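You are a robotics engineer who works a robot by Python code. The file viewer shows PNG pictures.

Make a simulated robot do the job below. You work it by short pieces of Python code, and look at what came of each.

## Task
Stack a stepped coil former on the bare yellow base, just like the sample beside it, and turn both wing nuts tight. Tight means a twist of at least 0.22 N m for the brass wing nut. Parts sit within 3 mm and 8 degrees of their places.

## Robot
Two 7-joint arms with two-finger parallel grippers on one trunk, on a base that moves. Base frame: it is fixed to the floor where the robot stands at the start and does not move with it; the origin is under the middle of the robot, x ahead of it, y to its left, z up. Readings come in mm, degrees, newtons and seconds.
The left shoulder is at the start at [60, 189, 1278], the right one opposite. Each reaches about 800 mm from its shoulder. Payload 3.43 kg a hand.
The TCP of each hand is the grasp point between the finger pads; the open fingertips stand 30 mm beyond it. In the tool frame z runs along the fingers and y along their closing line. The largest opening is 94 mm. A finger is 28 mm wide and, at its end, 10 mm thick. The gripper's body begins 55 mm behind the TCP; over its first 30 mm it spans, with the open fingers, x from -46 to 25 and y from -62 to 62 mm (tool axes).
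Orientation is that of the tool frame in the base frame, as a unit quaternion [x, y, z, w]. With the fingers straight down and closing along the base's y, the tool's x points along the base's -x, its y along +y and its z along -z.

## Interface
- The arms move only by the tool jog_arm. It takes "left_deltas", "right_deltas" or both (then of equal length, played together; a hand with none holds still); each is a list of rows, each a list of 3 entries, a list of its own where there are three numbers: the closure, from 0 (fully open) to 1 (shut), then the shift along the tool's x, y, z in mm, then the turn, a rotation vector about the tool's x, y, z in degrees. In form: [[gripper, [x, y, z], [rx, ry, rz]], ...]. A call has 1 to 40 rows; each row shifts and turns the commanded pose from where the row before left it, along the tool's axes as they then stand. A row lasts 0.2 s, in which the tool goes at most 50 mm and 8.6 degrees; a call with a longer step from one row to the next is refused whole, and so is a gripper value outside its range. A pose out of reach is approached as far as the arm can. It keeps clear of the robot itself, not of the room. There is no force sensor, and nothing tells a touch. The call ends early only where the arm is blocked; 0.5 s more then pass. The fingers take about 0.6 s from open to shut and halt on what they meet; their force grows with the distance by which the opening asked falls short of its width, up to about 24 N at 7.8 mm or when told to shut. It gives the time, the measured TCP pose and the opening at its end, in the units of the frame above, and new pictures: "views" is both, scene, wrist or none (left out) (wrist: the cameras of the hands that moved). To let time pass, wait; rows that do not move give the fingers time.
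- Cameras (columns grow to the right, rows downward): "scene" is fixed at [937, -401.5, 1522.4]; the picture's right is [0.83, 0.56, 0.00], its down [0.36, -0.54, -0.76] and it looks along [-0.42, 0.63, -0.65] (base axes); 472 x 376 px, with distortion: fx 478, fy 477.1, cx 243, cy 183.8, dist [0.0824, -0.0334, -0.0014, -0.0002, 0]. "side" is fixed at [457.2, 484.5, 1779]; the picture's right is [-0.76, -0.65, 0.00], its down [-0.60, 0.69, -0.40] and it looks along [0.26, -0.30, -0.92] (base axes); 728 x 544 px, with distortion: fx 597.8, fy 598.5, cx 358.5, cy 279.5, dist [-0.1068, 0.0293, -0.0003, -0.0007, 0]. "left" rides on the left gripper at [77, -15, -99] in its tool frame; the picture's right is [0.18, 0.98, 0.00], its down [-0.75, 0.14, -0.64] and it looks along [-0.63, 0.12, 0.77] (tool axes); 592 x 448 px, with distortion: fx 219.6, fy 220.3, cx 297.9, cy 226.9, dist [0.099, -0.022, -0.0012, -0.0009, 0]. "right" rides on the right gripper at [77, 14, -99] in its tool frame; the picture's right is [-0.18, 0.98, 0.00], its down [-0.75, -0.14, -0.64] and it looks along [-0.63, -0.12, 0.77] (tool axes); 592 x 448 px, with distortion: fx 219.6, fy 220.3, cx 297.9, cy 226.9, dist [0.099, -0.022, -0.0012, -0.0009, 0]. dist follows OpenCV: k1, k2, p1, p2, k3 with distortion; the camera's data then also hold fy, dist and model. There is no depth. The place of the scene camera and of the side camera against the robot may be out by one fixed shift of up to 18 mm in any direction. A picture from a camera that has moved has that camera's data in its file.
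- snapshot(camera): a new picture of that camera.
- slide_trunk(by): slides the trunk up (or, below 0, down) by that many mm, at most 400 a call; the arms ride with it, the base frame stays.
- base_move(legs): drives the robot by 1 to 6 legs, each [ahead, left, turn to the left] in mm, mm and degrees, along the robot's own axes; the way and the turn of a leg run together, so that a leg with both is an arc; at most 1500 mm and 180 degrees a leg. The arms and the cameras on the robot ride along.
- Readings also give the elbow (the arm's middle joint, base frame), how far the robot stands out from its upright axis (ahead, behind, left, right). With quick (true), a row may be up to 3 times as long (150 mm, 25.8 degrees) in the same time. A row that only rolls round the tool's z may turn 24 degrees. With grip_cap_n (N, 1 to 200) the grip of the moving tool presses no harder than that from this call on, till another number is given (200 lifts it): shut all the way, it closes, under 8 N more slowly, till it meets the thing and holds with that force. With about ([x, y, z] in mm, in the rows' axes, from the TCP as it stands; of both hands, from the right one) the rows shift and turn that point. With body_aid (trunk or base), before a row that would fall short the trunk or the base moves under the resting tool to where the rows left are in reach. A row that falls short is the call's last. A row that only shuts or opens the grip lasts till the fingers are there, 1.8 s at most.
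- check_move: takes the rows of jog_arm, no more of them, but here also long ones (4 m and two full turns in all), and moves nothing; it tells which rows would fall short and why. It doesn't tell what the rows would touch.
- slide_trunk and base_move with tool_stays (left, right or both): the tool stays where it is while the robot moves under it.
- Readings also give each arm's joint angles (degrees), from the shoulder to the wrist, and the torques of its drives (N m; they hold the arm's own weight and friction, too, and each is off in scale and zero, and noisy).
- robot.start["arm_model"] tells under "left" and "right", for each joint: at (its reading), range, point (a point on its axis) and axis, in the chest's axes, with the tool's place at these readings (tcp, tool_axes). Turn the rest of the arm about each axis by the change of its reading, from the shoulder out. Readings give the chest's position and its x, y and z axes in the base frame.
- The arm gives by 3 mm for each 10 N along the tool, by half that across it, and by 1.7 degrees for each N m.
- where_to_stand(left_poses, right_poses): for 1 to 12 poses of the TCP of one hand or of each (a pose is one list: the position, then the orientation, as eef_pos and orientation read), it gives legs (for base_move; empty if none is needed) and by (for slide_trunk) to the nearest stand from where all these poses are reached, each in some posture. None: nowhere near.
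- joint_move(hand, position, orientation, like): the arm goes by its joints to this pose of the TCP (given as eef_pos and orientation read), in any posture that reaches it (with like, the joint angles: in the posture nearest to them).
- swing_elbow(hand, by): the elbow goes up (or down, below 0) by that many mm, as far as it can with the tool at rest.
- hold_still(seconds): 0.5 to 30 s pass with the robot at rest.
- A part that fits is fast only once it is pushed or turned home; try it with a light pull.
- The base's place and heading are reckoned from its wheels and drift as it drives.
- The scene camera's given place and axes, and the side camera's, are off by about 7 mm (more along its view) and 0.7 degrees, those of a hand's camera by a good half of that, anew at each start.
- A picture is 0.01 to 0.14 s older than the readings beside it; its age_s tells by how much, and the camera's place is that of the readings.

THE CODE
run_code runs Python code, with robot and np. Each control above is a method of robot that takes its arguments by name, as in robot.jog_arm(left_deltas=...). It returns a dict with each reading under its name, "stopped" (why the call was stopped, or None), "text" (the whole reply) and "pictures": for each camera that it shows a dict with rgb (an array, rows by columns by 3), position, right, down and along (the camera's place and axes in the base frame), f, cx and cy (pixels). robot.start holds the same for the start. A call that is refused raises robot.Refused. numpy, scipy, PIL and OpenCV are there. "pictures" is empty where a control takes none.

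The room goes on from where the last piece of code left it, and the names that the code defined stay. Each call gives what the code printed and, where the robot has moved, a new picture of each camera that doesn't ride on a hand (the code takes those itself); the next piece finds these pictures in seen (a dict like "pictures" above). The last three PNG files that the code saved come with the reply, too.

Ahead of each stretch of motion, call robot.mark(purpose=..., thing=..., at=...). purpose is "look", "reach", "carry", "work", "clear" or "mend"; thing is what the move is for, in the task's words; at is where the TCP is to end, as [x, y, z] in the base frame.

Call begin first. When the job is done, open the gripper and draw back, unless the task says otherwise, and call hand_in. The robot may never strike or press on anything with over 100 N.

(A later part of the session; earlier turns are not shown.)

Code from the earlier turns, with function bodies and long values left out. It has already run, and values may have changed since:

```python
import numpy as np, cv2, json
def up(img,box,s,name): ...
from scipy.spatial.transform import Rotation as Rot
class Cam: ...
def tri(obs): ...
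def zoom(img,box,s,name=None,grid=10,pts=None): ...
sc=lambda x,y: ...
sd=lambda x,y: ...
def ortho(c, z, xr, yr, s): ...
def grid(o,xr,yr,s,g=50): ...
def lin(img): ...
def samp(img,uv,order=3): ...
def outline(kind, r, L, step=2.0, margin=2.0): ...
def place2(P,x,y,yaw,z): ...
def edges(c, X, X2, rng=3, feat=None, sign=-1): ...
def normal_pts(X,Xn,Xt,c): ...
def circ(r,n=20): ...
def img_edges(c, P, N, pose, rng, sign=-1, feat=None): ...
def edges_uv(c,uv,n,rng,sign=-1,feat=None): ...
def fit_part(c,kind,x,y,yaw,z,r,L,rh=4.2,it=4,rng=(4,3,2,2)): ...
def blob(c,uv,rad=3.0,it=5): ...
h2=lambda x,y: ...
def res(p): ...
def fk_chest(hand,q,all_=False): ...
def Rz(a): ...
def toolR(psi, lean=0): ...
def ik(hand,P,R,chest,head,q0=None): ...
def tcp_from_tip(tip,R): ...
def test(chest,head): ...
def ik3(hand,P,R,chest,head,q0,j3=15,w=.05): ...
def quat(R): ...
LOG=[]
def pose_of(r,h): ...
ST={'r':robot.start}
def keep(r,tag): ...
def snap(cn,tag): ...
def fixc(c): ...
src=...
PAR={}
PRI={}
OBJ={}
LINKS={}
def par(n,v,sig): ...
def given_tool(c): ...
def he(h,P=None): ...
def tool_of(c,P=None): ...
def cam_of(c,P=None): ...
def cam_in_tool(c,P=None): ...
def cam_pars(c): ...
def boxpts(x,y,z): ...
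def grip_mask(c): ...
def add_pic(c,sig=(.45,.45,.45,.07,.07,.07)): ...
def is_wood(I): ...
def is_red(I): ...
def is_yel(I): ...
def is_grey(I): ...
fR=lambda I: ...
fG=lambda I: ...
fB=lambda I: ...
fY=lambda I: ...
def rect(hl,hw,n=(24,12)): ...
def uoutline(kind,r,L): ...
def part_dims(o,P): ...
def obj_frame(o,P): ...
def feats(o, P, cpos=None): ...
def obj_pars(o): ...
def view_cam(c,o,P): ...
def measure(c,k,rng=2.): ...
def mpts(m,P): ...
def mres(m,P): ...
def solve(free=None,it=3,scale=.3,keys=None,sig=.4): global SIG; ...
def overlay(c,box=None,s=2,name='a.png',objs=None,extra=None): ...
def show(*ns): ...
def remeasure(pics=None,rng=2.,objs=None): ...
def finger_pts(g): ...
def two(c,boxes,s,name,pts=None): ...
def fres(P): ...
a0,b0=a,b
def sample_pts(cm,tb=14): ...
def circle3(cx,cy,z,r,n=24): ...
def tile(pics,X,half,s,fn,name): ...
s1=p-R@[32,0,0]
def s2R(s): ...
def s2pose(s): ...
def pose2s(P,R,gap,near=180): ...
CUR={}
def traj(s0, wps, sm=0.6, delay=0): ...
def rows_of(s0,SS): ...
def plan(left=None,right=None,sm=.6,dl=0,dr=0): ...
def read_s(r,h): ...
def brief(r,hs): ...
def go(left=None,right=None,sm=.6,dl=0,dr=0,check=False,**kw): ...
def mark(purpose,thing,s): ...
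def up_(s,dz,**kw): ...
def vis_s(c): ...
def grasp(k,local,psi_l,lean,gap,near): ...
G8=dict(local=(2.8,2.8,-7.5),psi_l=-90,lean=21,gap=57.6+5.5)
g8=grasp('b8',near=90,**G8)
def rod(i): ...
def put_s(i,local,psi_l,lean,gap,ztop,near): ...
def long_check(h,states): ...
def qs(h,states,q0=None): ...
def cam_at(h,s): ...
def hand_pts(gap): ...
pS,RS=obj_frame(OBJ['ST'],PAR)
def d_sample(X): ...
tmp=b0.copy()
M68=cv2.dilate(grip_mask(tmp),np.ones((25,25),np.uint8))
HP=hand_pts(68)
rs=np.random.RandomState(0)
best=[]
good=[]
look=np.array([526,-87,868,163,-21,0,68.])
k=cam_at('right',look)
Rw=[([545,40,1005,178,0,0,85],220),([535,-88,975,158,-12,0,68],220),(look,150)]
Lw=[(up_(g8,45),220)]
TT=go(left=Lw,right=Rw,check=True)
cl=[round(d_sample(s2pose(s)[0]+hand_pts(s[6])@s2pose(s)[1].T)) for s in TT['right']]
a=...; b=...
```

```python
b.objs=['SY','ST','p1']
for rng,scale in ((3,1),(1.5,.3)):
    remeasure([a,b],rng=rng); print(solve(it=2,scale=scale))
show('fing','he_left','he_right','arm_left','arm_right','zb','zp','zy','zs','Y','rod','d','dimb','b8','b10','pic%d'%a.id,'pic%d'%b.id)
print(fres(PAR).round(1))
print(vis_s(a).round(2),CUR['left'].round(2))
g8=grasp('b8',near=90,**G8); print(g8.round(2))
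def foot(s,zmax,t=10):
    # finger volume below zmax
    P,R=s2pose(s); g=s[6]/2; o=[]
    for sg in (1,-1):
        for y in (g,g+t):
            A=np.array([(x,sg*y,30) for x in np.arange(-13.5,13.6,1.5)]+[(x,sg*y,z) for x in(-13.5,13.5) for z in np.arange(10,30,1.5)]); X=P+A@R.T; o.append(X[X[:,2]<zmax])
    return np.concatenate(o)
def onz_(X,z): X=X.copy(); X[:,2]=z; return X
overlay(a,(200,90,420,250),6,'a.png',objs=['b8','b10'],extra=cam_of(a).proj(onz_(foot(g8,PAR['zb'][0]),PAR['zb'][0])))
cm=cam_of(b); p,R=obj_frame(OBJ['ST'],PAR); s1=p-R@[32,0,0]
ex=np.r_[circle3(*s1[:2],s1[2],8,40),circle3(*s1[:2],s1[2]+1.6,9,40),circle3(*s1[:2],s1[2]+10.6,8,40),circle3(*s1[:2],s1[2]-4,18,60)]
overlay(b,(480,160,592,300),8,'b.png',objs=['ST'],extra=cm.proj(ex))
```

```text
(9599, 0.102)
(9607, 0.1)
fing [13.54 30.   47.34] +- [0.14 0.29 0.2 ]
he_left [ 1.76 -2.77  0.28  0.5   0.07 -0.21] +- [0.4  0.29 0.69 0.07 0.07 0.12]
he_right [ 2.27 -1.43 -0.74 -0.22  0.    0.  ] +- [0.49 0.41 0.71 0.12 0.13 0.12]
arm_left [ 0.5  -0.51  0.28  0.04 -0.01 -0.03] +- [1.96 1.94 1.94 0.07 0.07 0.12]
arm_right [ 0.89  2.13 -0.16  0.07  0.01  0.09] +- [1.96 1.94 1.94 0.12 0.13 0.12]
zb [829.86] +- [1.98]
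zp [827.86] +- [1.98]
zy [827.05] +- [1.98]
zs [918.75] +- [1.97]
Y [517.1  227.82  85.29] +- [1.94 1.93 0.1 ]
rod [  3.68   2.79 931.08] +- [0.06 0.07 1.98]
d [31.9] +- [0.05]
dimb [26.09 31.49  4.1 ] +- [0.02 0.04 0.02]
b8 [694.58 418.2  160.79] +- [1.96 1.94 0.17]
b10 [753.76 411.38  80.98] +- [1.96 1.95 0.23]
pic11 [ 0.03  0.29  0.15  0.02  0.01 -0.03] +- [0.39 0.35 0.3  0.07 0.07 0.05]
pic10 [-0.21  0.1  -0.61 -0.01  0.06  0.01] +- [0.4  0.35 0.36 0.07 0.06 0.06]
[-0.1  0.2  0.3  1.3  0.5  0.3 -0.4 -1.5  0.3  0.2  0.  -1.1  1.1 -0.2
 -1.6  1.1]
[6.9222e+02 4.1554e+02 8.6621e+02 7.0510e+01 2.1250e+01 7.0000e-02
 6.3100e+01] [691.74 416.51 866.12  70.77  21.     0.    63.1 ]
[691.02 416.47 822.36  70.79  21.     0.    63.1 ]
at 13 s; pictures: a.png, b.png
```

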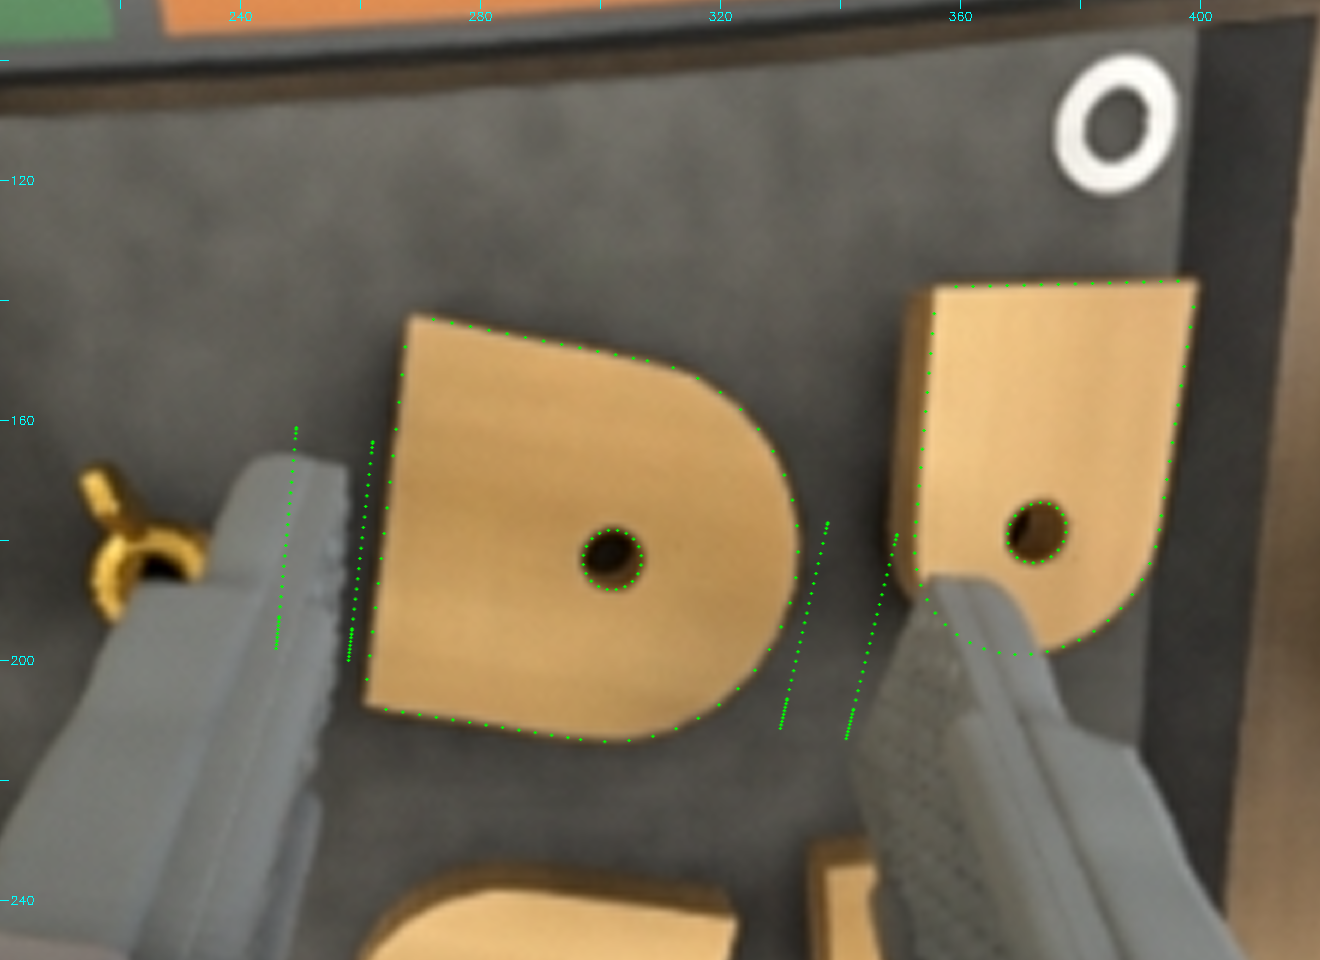

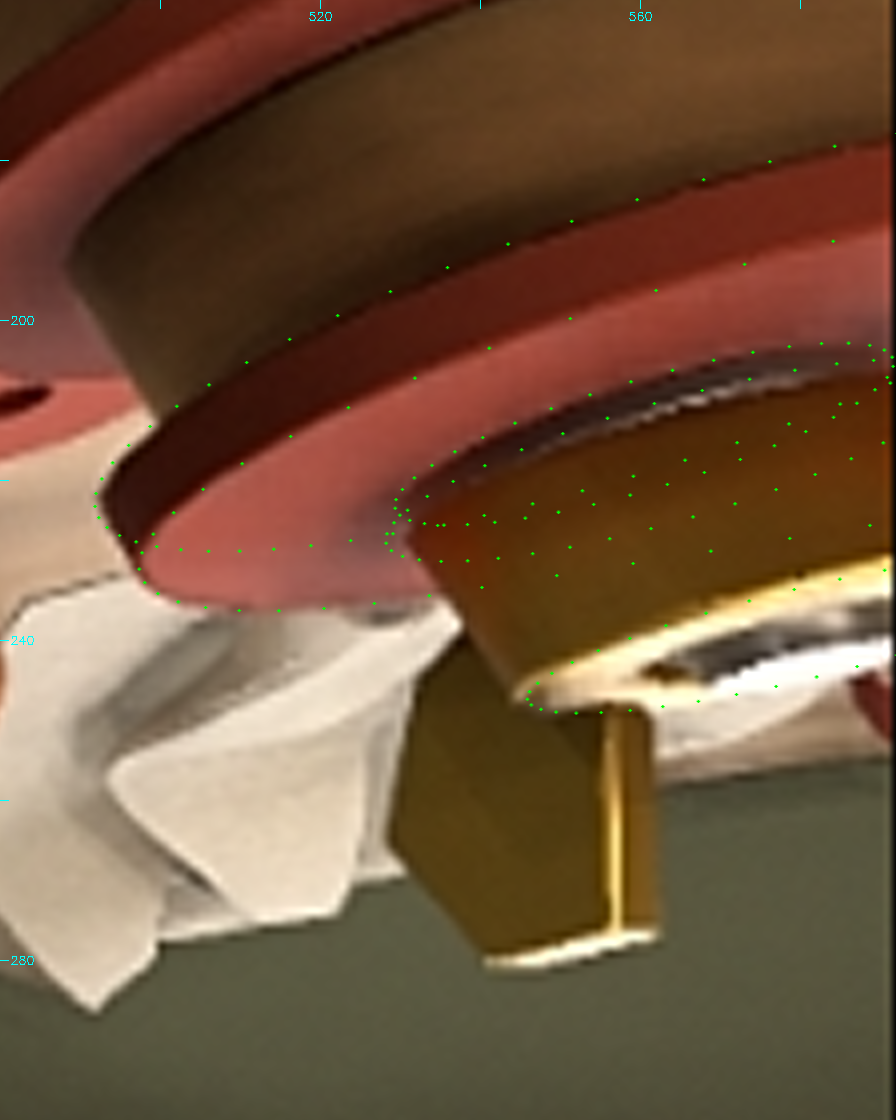

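```python
src3=r'''
def go(left=None,right=None,sm=.6,dl=0,dr=0,check=False,then=None,first=None,**kw):
    # first / then: {hand: gap} set at rest before / after the path
    pre={}
    for h,g in (first or {}).items(): CUR[h]=np.r_[CUR[h][:6],g]
    TT,rows=plan(left,right,sm,dl,dr)
    row=lambda g:[float(np.clip(1-g/94,0,1)),[0,0,0],[0,0,0]]
    if first:
        for h in TT: rows[h+'_deltas']=[row(CUR[h][6])]*2+rows[h+'_deltas']
    if then:
        for h in TT: rows[h+'_deltas']+=[row(TT[h][-1][6])]+[row(then.get(h,TT[h][-1][6]))]*2
    if check:
        print(len(next(iter(rows.values()))),'rows:',robot.check_move(**rows)['text']); return TT
    r=robot.jog_arm(**rows,**kw); ST['r']=r
    for h,t in TT.items():
        CUR[h]=t[-1].copy()
        if then and h in then: CUR[h][6]=then[h]
    brief(r,TT)
    ex=[l for l in r['text'].split('\n') if ':' not in l or not any(l.startswith(k) for k in r)]
    if ex: print(ex)
    return r
LAST={}
def shot(r,h,tag):
    c=keep(r,tag)[h] if h in r['pictures'] else snap(h,tag)
    add_pic(c); LAST[h]=c; return c
def sync(h): CUR[h]=vis_s(LAST[h])
def locate(c,objs=None,extra=(),rngs=((4,1.5),(2.5,.6),(1.5,.3))):
    objs=c.objs if objs is None else objs; c.objs=list(objs)
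    free=['pic%d'%c.id]+list(extra)
    for rng,scale in rngs:
        n={k:int(measure(c,k,rng)) for k in objs}; o=solve(free=free,it=3,scale=scale,keys=[(c.id,k) for k in objs])
    print('pic',c.id,{k:v for k,v in n.items() if v},o,PAR['pic%d'%c.id].round(2),'+-',SIG['pic%d'%c.id].round(2))
def take(k,c):
    # part k is now held in the hand of picture c
    o=OBJ[k]; p,R=obj_frame(o,PAR); P,Rt=tool_of(c); o['on']=False; n='h_%s_%d'%(k,c.id)
    par(n,np.r_[Rt.T@(p-P),0,0,0],[1.5,1.5,1.5,1.5,1.5,1.5])
    OBJ[n]=dict(o,pose=n,held=c.name,R0=Rt.T@R,on=True,base=k); c.objs=[x for x in c.objs if x!=k]+[n]; return n
def retake(n,c,sig=(.7,.7,.7,1,1,1)):
    o=OBJ[n]; o['on']=False; m='h_%s_%d'%(o['base'],c.id); par(m,PAR[n].copy(),sig)
    OBJ[m]=dict(o,pose=m,on=True); c.objs=[x for x in c.objs if x!=n]+[m]; return m
def held_world(n,c=None,s=None):
    P,Rt=tool_of(c) if s is None else s2pose(s); p,R=obj_frame(OBJ[n],PAR); return P+Rt@p,Rt@R
def eul(R): return Rot.from_matrix(R).as_euler('ZYX',degrees=True)
def s_for(n,p,Rw,gap,near):
    ph,Rh=obj_frame(OBJ[n],PAR); Rt=Rw@Rh.T; return pose2s(p-Rt@ph,Rt,gap,near)
'''
exec(src3)
LAST['left']=a; LAST['right']=b; sync('left'); sync('right')
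mark('reach','largest wooden half',g8)
r=go(left=[(up_(g8,22),70),(g8,50)],then={'left':48},views='wrist')
a=shot(r,'left','grip b8'); n=take('b8',a); locate(a,extra=[n])
p,R=held_world(n,a); print(p.round(2),eul(R).round(2),PAR['b8'],PAR['zb'],SIG[n].round(2),vis_s(a).round(2),g8.round(2))
overlay(a,(150,80,450,300),4,'a.png')
```

```text
t 15.0 left off [-0.2 -0.5  0.   0.2  0.1  0.1] gap 56.1 q [-12.6, 50.2, 20.1, 86.1, -46.6, 29.3, -54.2] tq [0.42, -14.12, -8.42, -1.65, -0.01, -0.52, 0.26] chest z 1154.1
pic 12 {'b6': 82, 'b10': 73, 'b4': 23, 'b5': 40, 'h_b8_12': 62} (280, 0.11) [-0.03  0.47  0.19  0.1  -0.07  0.03] +- [0.06 0.04 0.06 0.05 0.03 0.02]
[694.77 417.95 829.53] [160.77  -0.18  -0.61] [694.58414206 418.19723877 160.79022598] [829.85783827] [0.13 0.09 0.3  0.66 0.78 0.4 ] [6.9107e+02 4.1661e+02 8.2293e+02 7.1080e+01 2.1200e+01 7.0000e-02
 4.8000e+01] [691.02 416.47 822.36  70.79  21.     0.    63.1 ]
at 15 s; pictures: scene, side, a.png
```

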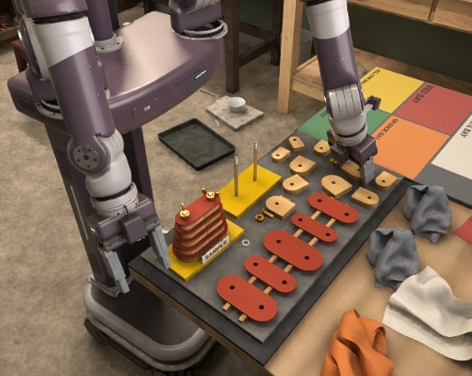

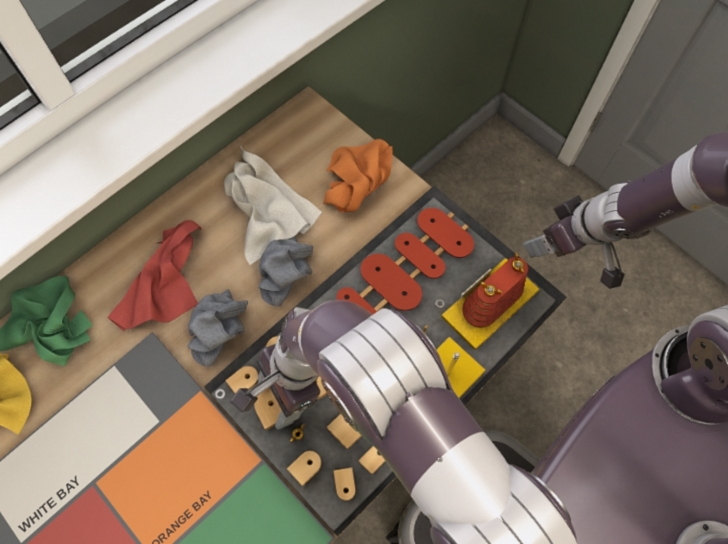

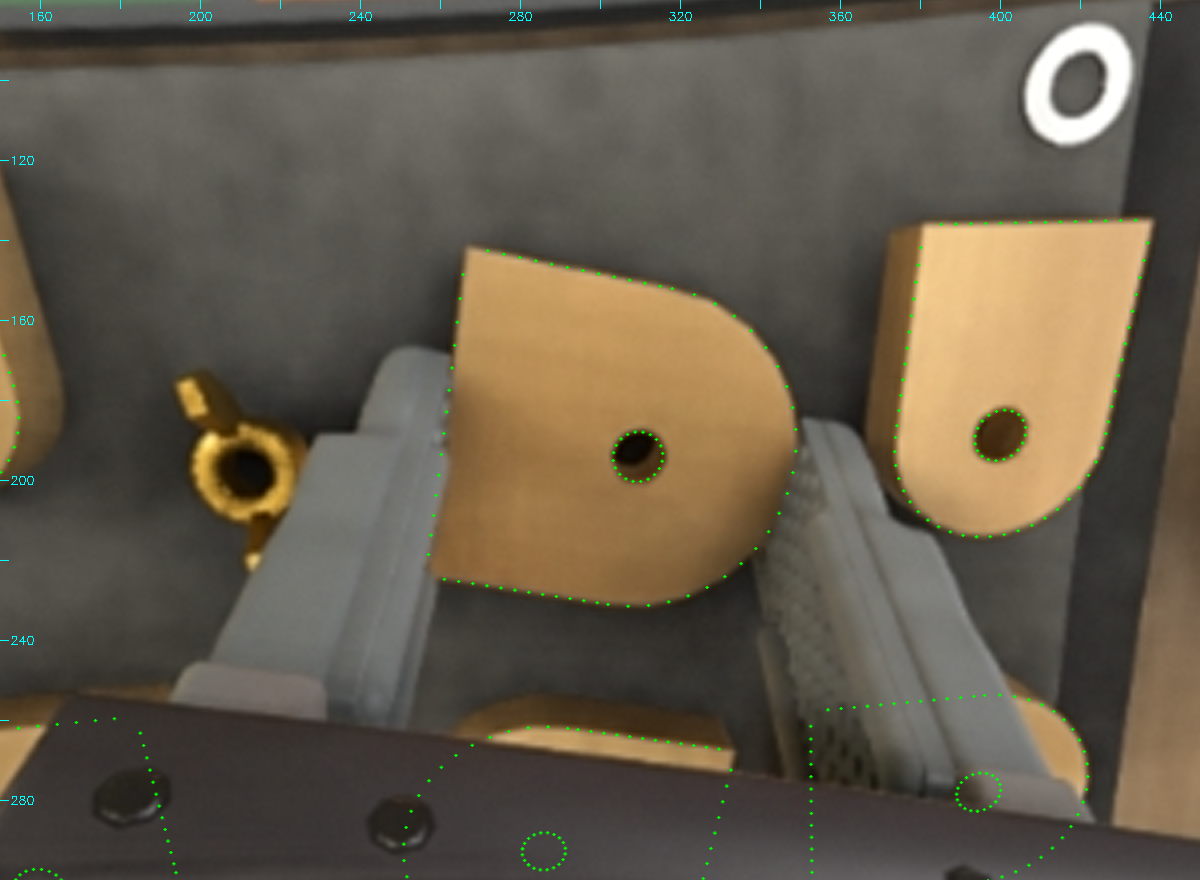

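```python
TB=14.3; TP=4.0
def at_rod(n,i,ztop,near,gap=None,dyaw=0,dxy=(0,0)):
    h=OBJ[n]['held']; p=rod(i); p[2]=ztop; p[:2]+=dxy
    return s_for(n,p,Rz(PAR['Y'][2]+180*i+dyaw),CUR[h][6] if gap is None else gap,near)
sync('left')
# the half lies flat on the mat: take its tilt as level
def level(n,c):
    p,R=held_world(n,c); P,Rt=tool_of(c); OBJ[n]['R0']=Rt.T@Rz(eul(R)[0]); PAR[n][3:]=0; PRI[n]=(PAR[n].copy(),np.array([1,1,1,.25,.25,.25]))
level(n,a)
zt=PAR['rod'][2]; H=at_rod(n,0,zt+TB+10,0); print(H.round(1))
c0=CUR['left']; m=(c0+H)/2; m[2]=H[2]+14
Lw=[(up_(c0,30),90),(m,200),(up_(H,14),200),(H,70)]
TT=go(left=Lw,check=True)
mark('carry','largest wooden half',H)
r=go(left=Lw,views='wrist')
a=shot(r,'left','over rod b8'); n=retake(n,a,(.7,.7,.7,.5,.5,.5))
overlay(a,None,2,'a.png')
```

```text
[ 5.123e+02  1.993e+02  9.488e+02 -4.400e+00  2.120e+01  1.000e-01
  4.800e+01]
16 rows: every row is in reach
t 19.2 left off [-0.9  0.   1.7  0.   0.  -0.6] gap 56.1 q [-51.2, 8.7, 31.2, 119.2, -70.1, 15.9, -65.8] tq [1.26, -9.47, -8.41, -1.74, 0.01, 0.27, 0.15] chest z 1154.1
at 19 s; pictures: scene, side, a.png
```

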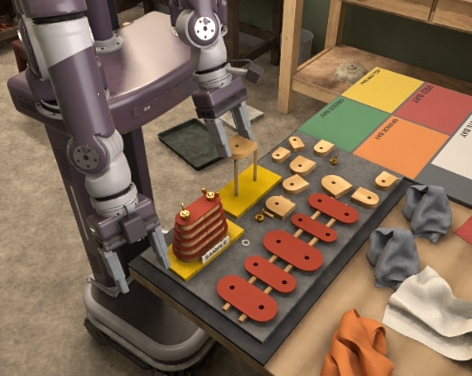

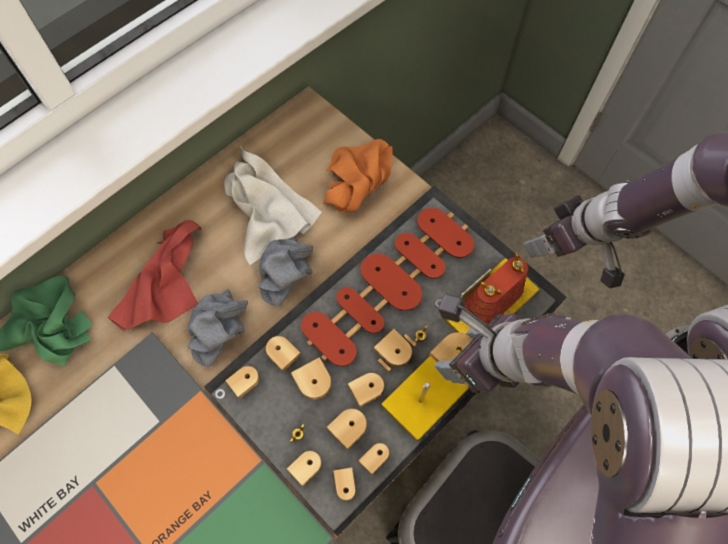

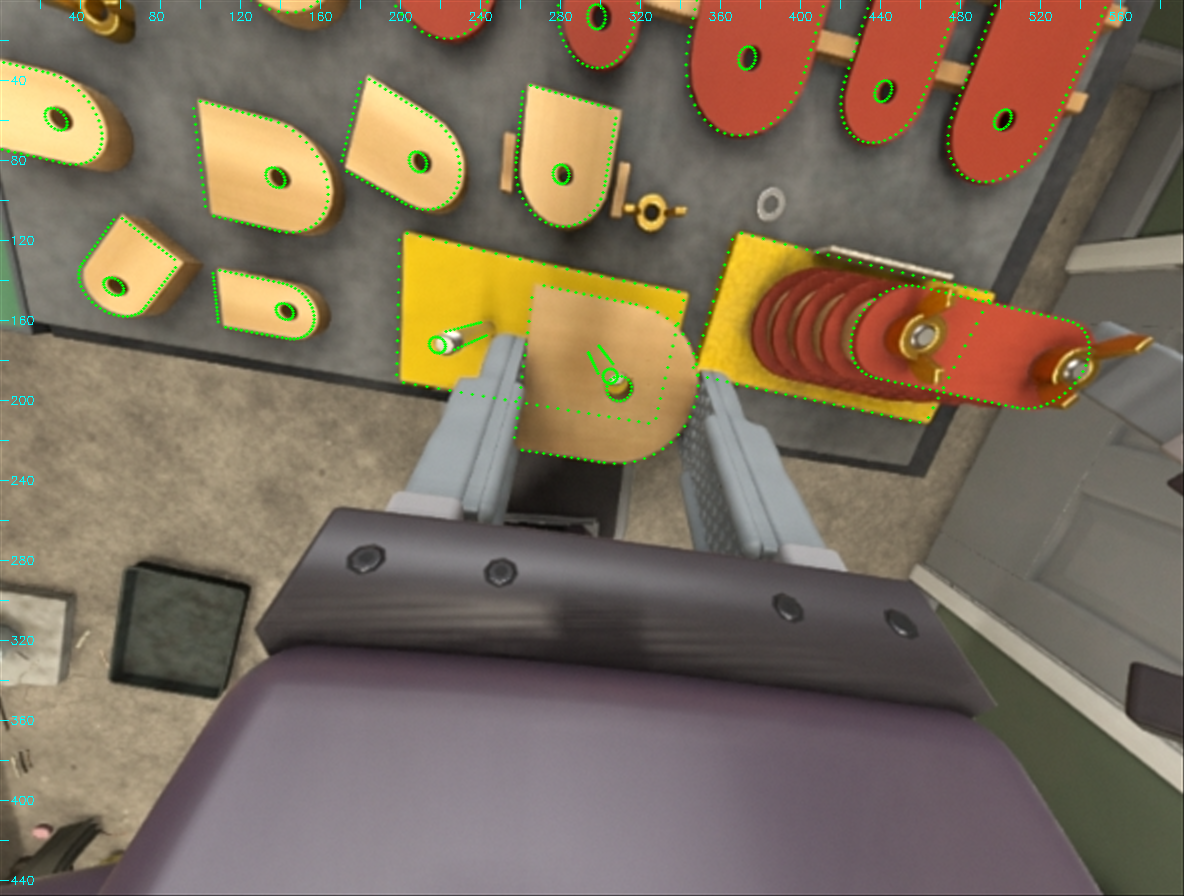

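```python
src=src.replace("vis&=c.mask[uv[:,1].astype(int),uv[:,0].astype(int)]==0","vis&=(c.mask if o.get('held') else occ_mask(c,k))[uv[:,1].astype(int),uv[:,0].astype(int)]==0")
i0=src.index('def measure'); i1=src.index('def mpts'); exec(src[i0:i1])
def prism(c,k):
    o=OBJ[k]; cm=view_cam(c,o,PAR); p,R=obj_frame(o,PAR); A=feats(o,PAR,cm.pos)[0][0]
    if o['kind']=='b': r,L,_=part_dims(o,PAR); A=np.r_[A,[[L,r,0],[L,-r,0]]]
    t={'b':TB,'p':TP,'w':1.6,'n':9}[o['kind']]; X=p+np.r_[A,A-[0,0,t]]@R.T; q=(X-cm.pos)@cm.R.T
    v=(q[:,2]>20)&(q[:,0]**2+q[:,1]**2<2.8*q[:,2]**2)
    return cv2.convexHull(cm.proj(X[v]).astype(np.int32)) if v.sum()>3 else None
def occ_mask(c,k):
    m=np.zeros_like(c.mask); o=OBJ[k]; z=obj_frame(o,PAR)[0][2]
    for j in c.objs:
        oj=OBJ[j]
        if j==k or oj['kind'] not in 'bpwn': continue
        if (oj.get('held') and oj['held']==c.name) or (oj.get('stack') and o['kind']!='R' and obj_frame(oj,PAR)[0][2]>z+1):
            hull=prism(c,j)
            if hull is not None: cv2.fillConvexPoly(m,hull,1)
    return np.maximum(cv2.dilate(m,np.ones((7,7),np.uint8)),c.mask)
def report(n,c,i):
    p,R=held_world(n,c); ax=R[:,2]; pb=p-ax*TB
    print('hole top-rod',(p-rod(i))[:2].round(2),'bottom-rod',(pb-rod(i))[:2].round(2),'bottom above tip',(pb[2]-PAR['rod'][2]).round(2),'above base',(pb[2]-PAR['zy'][0]).round(2),'ypr',(eul(R)-[((PAR['Y'][2]+180*i+180)%360-180),0,0]).round(2))
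locate(a,extra=[n]); report(n,a,0)
remeasure([LOG[12],LOG[11]],1.5)
print(solve(it=2)); remeasure([a],1.5); print(solve(it=1))
show('fing','he_left','arm_left','zb','zp','zy','Y','rod','d','dimb',n,'h_b8_12','pic%d'%a.id)
report(n,a,0); print(vis_s(a).round(2),CUR['left'].round(2))
overlay(a,(190,105,370,245),7,'a.png',objs=['Y','R',n])
```

```text
pic 13 {'b1': 82, 'b3': 82, 'b2': 82, 'b6': 60, 'b4': 82, 'b5': 82, 'p3': 53, 'p1': 68, 'p5': 14, 'p2': 63, 'p4': 40, 'Y': 41, 'R': 40, 'SY': 46, 'ST': 66, 'h_b8_13': 51} (952, 0.124) [-0.25  2.1  -0.18 -0.   -0.04  0.09] +- [0.08 0.08 0.07 0.02 0.03 0.01]
hole top-rod [-0.23  1.5 ] bottom-rod [-0.16  1.4 ] bottom above tip 11.16 above base 115.19 ypr [-0.15  0.37 -0.31]
(10839, 0.102)
(10839, 0.102)
fing [13.56 29.93 47.45] +- [0.14 0.28 0.17]
he_left [ 1.85 -2.94 -0.32  0.52  0.11 -0.26] +- [0.27 0.21 0.44 0.04 0.04 0.11]
arm_left [ 0.35  0.15  0.04  0.06 -0.04 -0.  ] +- [1.94 1.93 1.93 0.04 0.04 0.11]
zb [829.76] +- [1.94]
zp [827.78] +- [1.94]
zy [826.92] +- [1.95]
Y [517.06 227.42  85.36] +- [1.93 1.92 0.09]
rod [  3.68   2.79 931.09] +- [0.05 0.06 1.95]
d [31.94] +- [0.04]
dimb [26.11 31.52  4.15] +- [0.02 0.04 0.02]
h_b8_13 [ 4.46  3.23 24.9   0.19  0.13  0.06] +- [0.28 0.21 0.46 0.42 0.47 0.37]
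h_b8_12 [ 4.79  2.98 24.48  0.05  0.03 -0.05] +- [0.27 0.17 0.47 0.23 0.24 0.19]
pic13 [-0.15  0.93 -0.21 -0.01  0.03  0.07] +- [0.33 0.32 0.23 0.06 0.06 0.03]
hole top-rod [-0.29  1.52] bottom-rod [-0.25  1.44] bottom above tip 11.18 above base 115.34 ypr [-0.13  0.34 -0.2 ]
[ 5.1213e+02  2.0046e+02  9.5017e+02 -4.2600e+00  2.1270e+01 -5.1000e-01
  4.8000e+01] [ 5.1227e+02  1.9927e+02  9.4878e+02 -4.3900e+00  2.1200e+01  7.0000e-02
  4.8000e+01]
at 19 s; pictures: a.png
```

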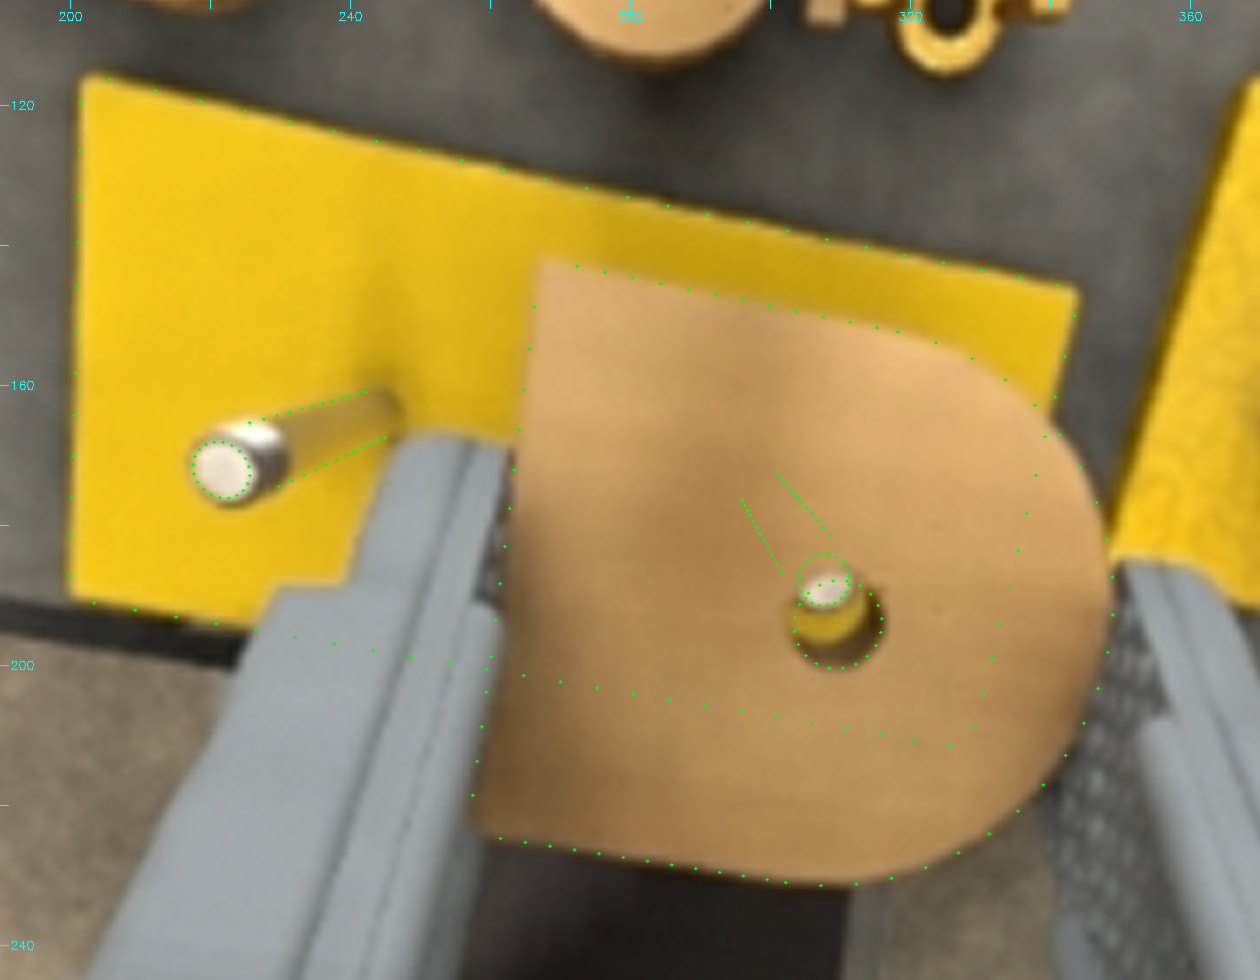

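```python
sync('left'); zt=PAR['rod'][2]
H=at_rod(n,0,zt+TB+1.5,0)
mark('carry','largest wooden half',at_rod(n,0,PAR['zy'][0]+TB,0))
r=go(left=[(up_(H,5),20),(H,20)],sm=.4,views='wrist')
a=shot(r,'left','at tip b8'); n=retake(n,a,(.3,.3,.3,.3,.3,.3)); locate(a,extra=[n]); report(n,a,0); print((vis_s(a)-CUR['left']).round(2))
overlay(a,(190,105,370,245),7,'a.png',objs=['Y','R',n])
```

```text
t 20.5 left off [-2.6 -0.1  0.4 -0.3 -0.3  0.3] gap 56.1 q [-51.5, 9.8, 33.1, 117.3, -71.4, 15.9, -64.2] tq [1.59, -10.3, -8.29, -1.76, -0.07, 0.31, 0.15] chest z 1154.1
pic 14 {'b1': 82, 'b3': 82, 'b2': 82, 'b6': 53, 'b4': 82, 'b5': 82, 'p3': 49, 'p1': 65, 'p5': 9, 'p2': 57, 'p4': 25, 'Y': 42, 'R': 42, 'SY': 47, 'ST': 66, 'h_b8_14': 50} (915, 0.108) [ 0.35  0.5  -0.78 -0.17 -0.02  0.05] +- [0.07 0.07 0.07 0.02 0.03 0.01]
hole top-rod [-0.71 -0.11] bottom-rod [-0.76 -0.05] bottom above tip 1.09 above base 105.26 ypr [-0.1  -0.23  0.19]
[-0.73  0.03 -0.35 -0.14 -0.22  0.17  0.  ]
at 21 s; pictures: scene, side, a.png
```

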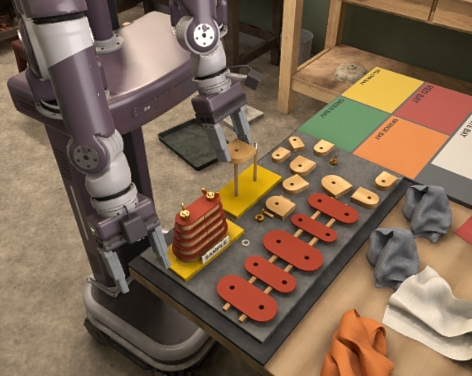

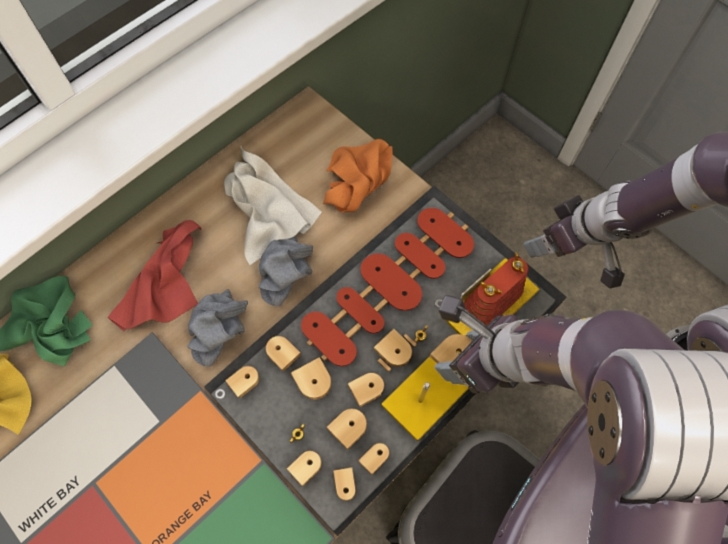

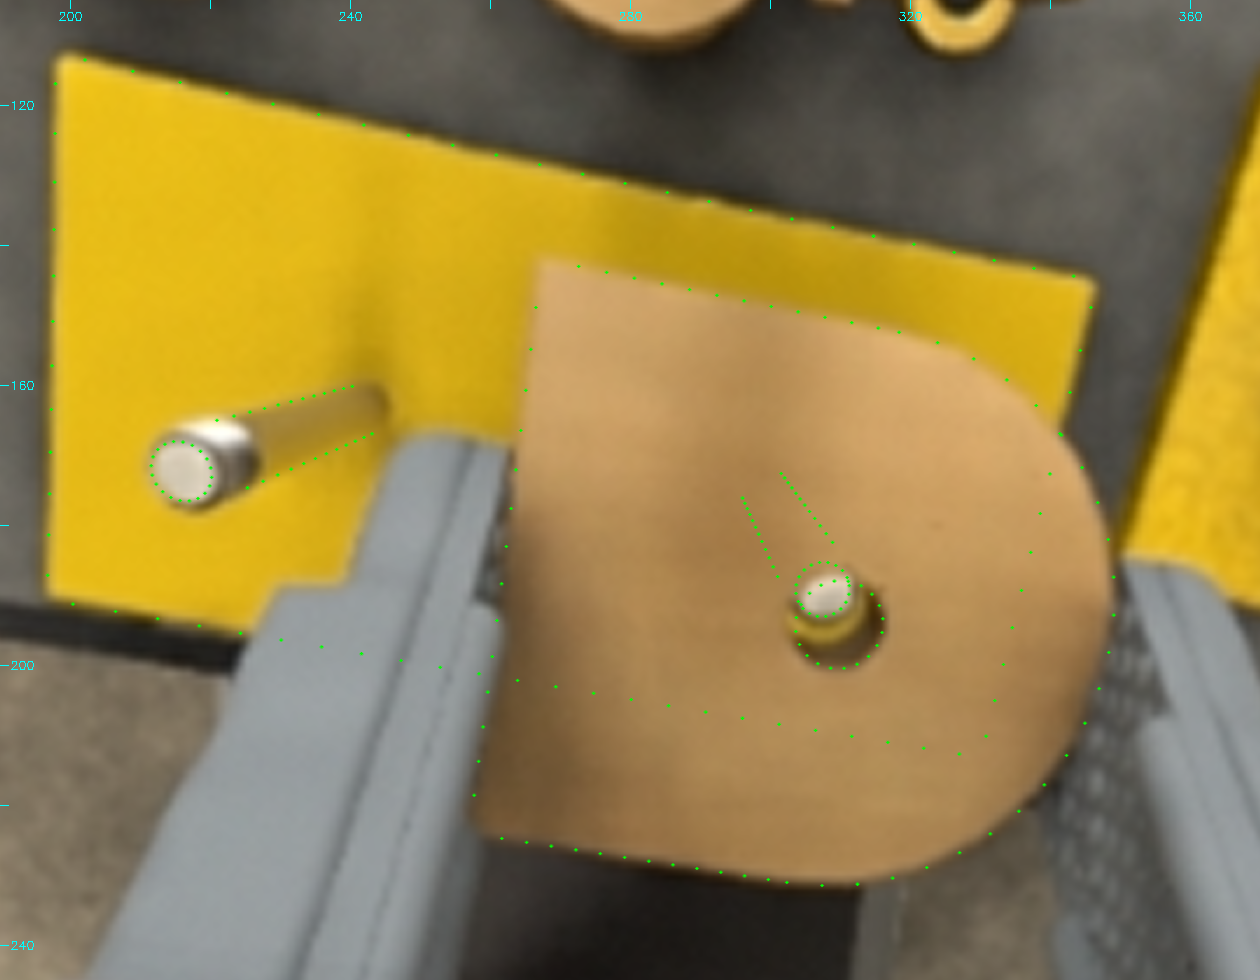

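```python
def blend(h,f=.7):
    v=vis_s(LAST[h]); CUR[h]=CUR[h]+(v-CUR[h])*np.array([f,f,f,f/2,f/2,f/2,0])
blend('left')
H=at_rod(n,0,zt+TB+.5,0)
r=go(left=[(H,5),(up_(H,-6),12),(up_(H,-22),25)],sm=.4,views='wrist')
a=shot(r,'left','on rod b8'); n=retake(n,a,(.5,.5,.5,1,1,1)); locate(a,extra=[n]); report(n,a,0); print((vis_s(a)-CUR['left']).round(2),PAR[n].round(2))
overlay(a,(170,90,390,250),6,'a.png',objs=['Y','R',n])
```

```text
t 22.7 left off [-2.4  0.1  0.1 -0.2 -0.  -0.1] gap 56.1 q [-51.5, 7.8, 43.2, 111.0, -78.9, 15.3, -56.4] tq [1.07, -9.66, -9.02, -1.33, -0.05, 0.39, 0.22] chest z 1154.1
pic 15 {'b1': 82, 'b3': 82, 'b2': 82, 'b6': 13, 'b4': 82, 'b5': 76, 'p3': 36, 'p1': 59, 'p2': 52, 'p4': 11, 'Y': 43, 'R': 40, 'SY': 41, 'ST': 59, 'h_b8_15': 43} (801, 0.118) [ 1.07  1.01 -0.36  0.01  0.03  0.04] +- [0.06 0.06 0.06 0.02 0.03 0.01]
hole top-rod [-0.73  0.36] bottom-rod [-0.65  0.46] bottom above tip -21.51 above base 82.65 ypr [-0.11 -0.43 -0.29]
[-0.78  0.08 -0.06 -0.08  0.05 -0.01  0.  ] [ 4.49  3.08 24.91  0.65  0.41  0.29]
at 23 s; pictures: scene, side, a.png
```

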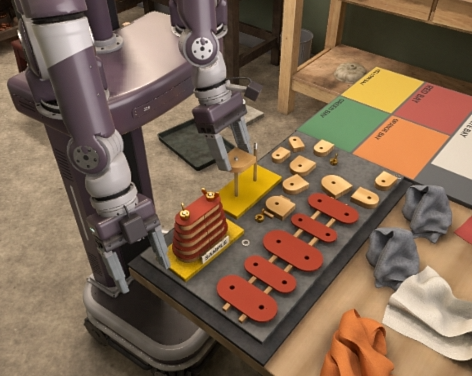

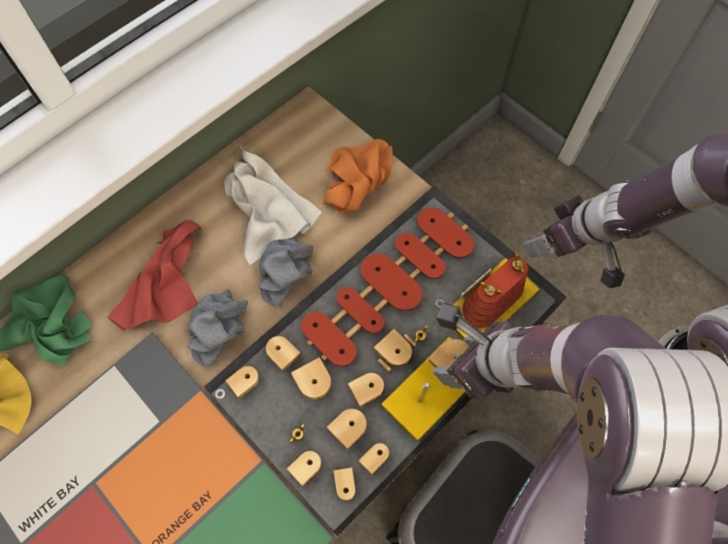

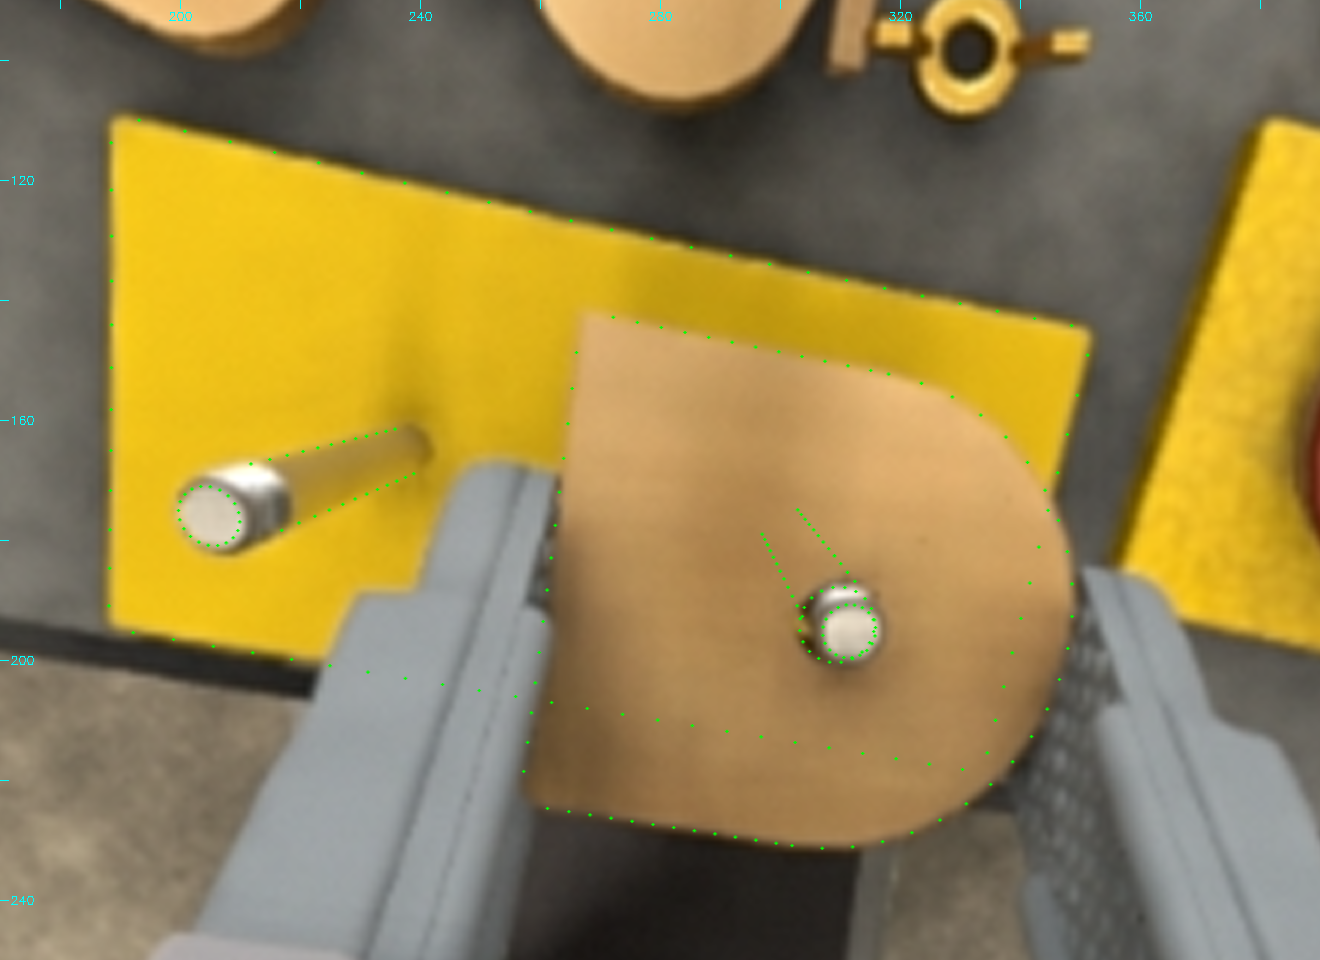

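```python
blend('left',.8)
H=at_rod(n,0,PAR['zy'][0]+TB+.4,0)
Lw=[(up_(H,72),30),(up_(H,8),45),(H,20)]
go(left=Lw,check=True)
r=go(left=Lw,sm=.4,views='wrist')
a=shot(r,'left','down b8'); n=retake(n,a,(.5,.5,.5,1,1,1)); locate(a,extra=[n]); report(n,a,0); print((vis_s(a)-CUR['left']).round(2),PAR[n].round(2))
overlay(a,None,2,'a.png')
```

```text
14 rows: every row is in reach
t 25.5 left off [-0.6 -0.4  0.3 -0.2  0.2  0.4] gap 56.1 q [-51.4, 8.5, 69.8, 87.9, -94.0, 15.1, -40.7] tq [1.85, -10.49, -8.68, -1.54, -0.11, 0.29, 0.16] chest z 1154.0
pic 16 {'b1': 52, 'b3': 23, 'b2': 47, 'b4': 51, 'Y': 52, 'R': 27, 'SY': 44, 'h_b8_16': 50} (346, 0.181) [-0.39  0.72 -0.13  0.02  0.09  0.06] +- [0.04 0.04 0.09 0.03 0.04 0.01]
hole top-rod [0.2  0.24] bottom-rod [0.23 0.42] bottom above tip -104.26 above base -0.09 ypr [-0.1  -0.73 -0.06]
[ 0.2   0.1  -0.27 -0.23  0.26  0.45  0.  ] [ 4.44  2.88 25.12  0.93  0.22  0.43]
at 25 s; pictures: scene, side, a.png
```

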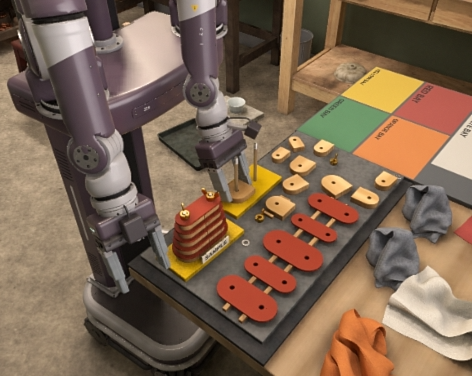

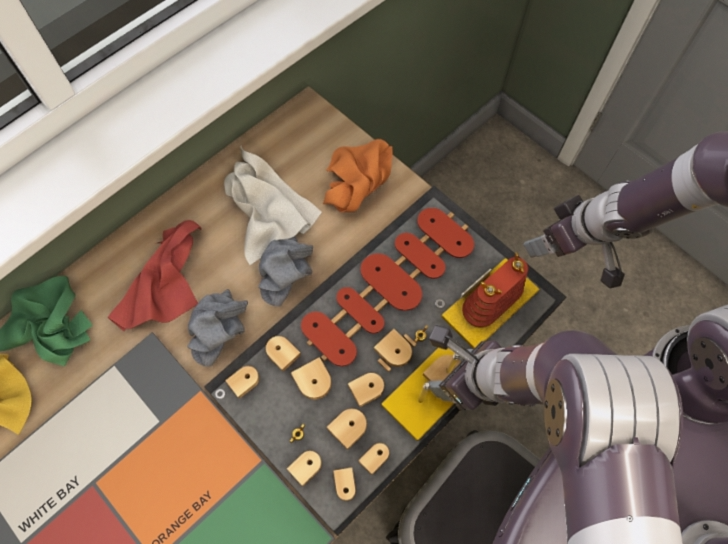

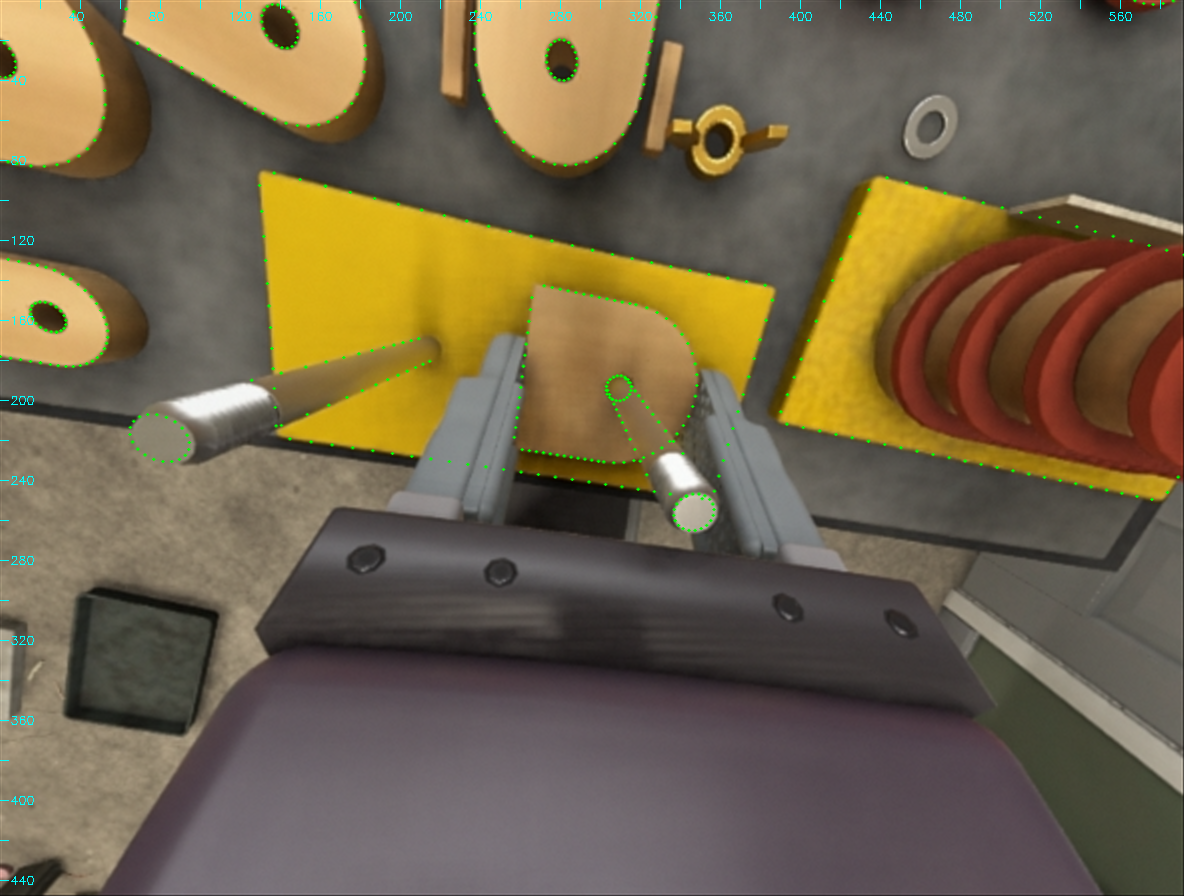

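```python
PITCH=(PAR['zs'][0]-PAR['zy'][0])/5; TB=PITCH-TP; print(PITCH,TB)
STACK=[]
def put(n,c,z0=None):
    o=OBJ[n]; p,R=held_world(n,c); o['on']=False; m='s_'+o['base']; k=o['k']
    par(m,[p[0],p[1],eul(R)[0]],[1,1,2]); top=PITCH*k+(TB if o['kind']=='b' else PITCH)
    par('z'+m,PAR['zy'][0]+top,5); LINKS['z'+m]=(lambda P,m=m,top=top:(P['z'+m]-P['zy']-top)/1.0,['z'+m,'zy'])
    OBJ[m]=dict(kind=o['kind'],k=k,pose=m,z='z'+m,on=True,stack=True,holes=False); STACK.append(m); return m
put(n,a)
G7=dict(local=(-3.5,0,-5.5),psi_l=180,lean=0,gap=52+5.5)
g7=grasp('b7',near=160,**G7); print(g7.round(1))
c0=CUR['left'].copy(); c0[6]=65
top=up_(c0,112); mid=(top+up_(g7,45))/2; mid[2]=935; mid[4]=4
Lw=[(up_(c0,12),60),(top,150),(mid,150,41),(up_(g7,45),150,41)]
qs('left',[w[0] for w in Lw]+[g7])
go(left=Lw,first={'left':65},check=True)
mark('clear','largest wooden half',top)
r=go(left=Lw[:2],first={'left':65},sm=.4)
mark('reach','second largest wooden half',g7)
r=go(left=Lw[2:],views='wrist')
a=shot(r,'left','pre b7'); locate(a); print((vis_s(a)-CUR['left']).round(2))
overlay(a,None,2,'a.png')
overlay(a,(200,90,420,250),6,'b.png',objs=['b7','p5'],extra=cam_of(a).proj(onz_(foot(g7,PAR['zb'][0]),PAR['zb'][0])))
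```

```text
18.405381928564545 14.405381928564545
[663.7 347.7 824.3 161.    0.    0.   57.5]
left [512. 199. 847.  -4.  21.] q [ -50.   40.   15.  125. -137.   21.    3.] 0.0 elbow [ 409.  231. 1338.] wrist [ 429.  208. 1067.]
left [512. 199. 947.  -4.  21.] q [-50.  19.  15. 128. -83.  14. -53.] 0.0 elbow [ 357.  294. 1415.] wrist [ 429.  208. 1167.]
left [588. 273. 935.  78.   4.] q [-27.  28.  15. 107.  -8.  31. -68.] 0.0 elbow [ 435.  332. 1386.] wrist [ 583.  258. 1169.]
left [664. 348. 869. 161.   0.] q [-11.  43.  15.  93.   0.  29.  -8.] 0.0 elbow [ 506.  378. 1325.] wrist [ 664.  348. 1104.]
left [664. 348. 824. 161.   0.] q [-11.  50.  15.  91.   0.  24.  -8.] 0.0 elbow [ 524.  374. 1292.] wrist [ 664.  348. 1059.]
30 rows: every row is in reach
t 28.1 left off [-1.1 -0.7 -0.3 -0.3 -0.1  0.1] gap 65.1 q [-51.0, 10.4, 29.8, 119.5, -70.0, 15.4, -65.9] tq [1.28, -9.08, -8.11, -1.58, -0.02, 0.25, 0.11] chest z 1154.1
t 33.5 left off [-1.3 -0.3 -0.   0.3  0.1 -0.1] gap 58.5 q [-11.1, 43.8, 12.7, 95.2, -0.1, 28.4, -7.6] tq [0.93, -14.93, -9.24, -1.42, -0.03, 0.03, 0.24] chest z 1154.0
pic 17 {'b7': 82, 'b1': 80, 'b3': 54, 'b2': 82, 'b9': 82, 'b6': 42, 'p3': 72, 'p5': 46, 'p2': 51, 'p4': 102} (693, 0.161) [ 0.34  0.74 -0.91  0.02 -0.01  0.02] +- [0.05 0.04 0.05 0.02 0.03 0.01]
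[-0.78  1.05 -0.29  0.3   0.18 -0.05  0.  ]
at 34 s; pictures: scene, side, a.png, b.png
```

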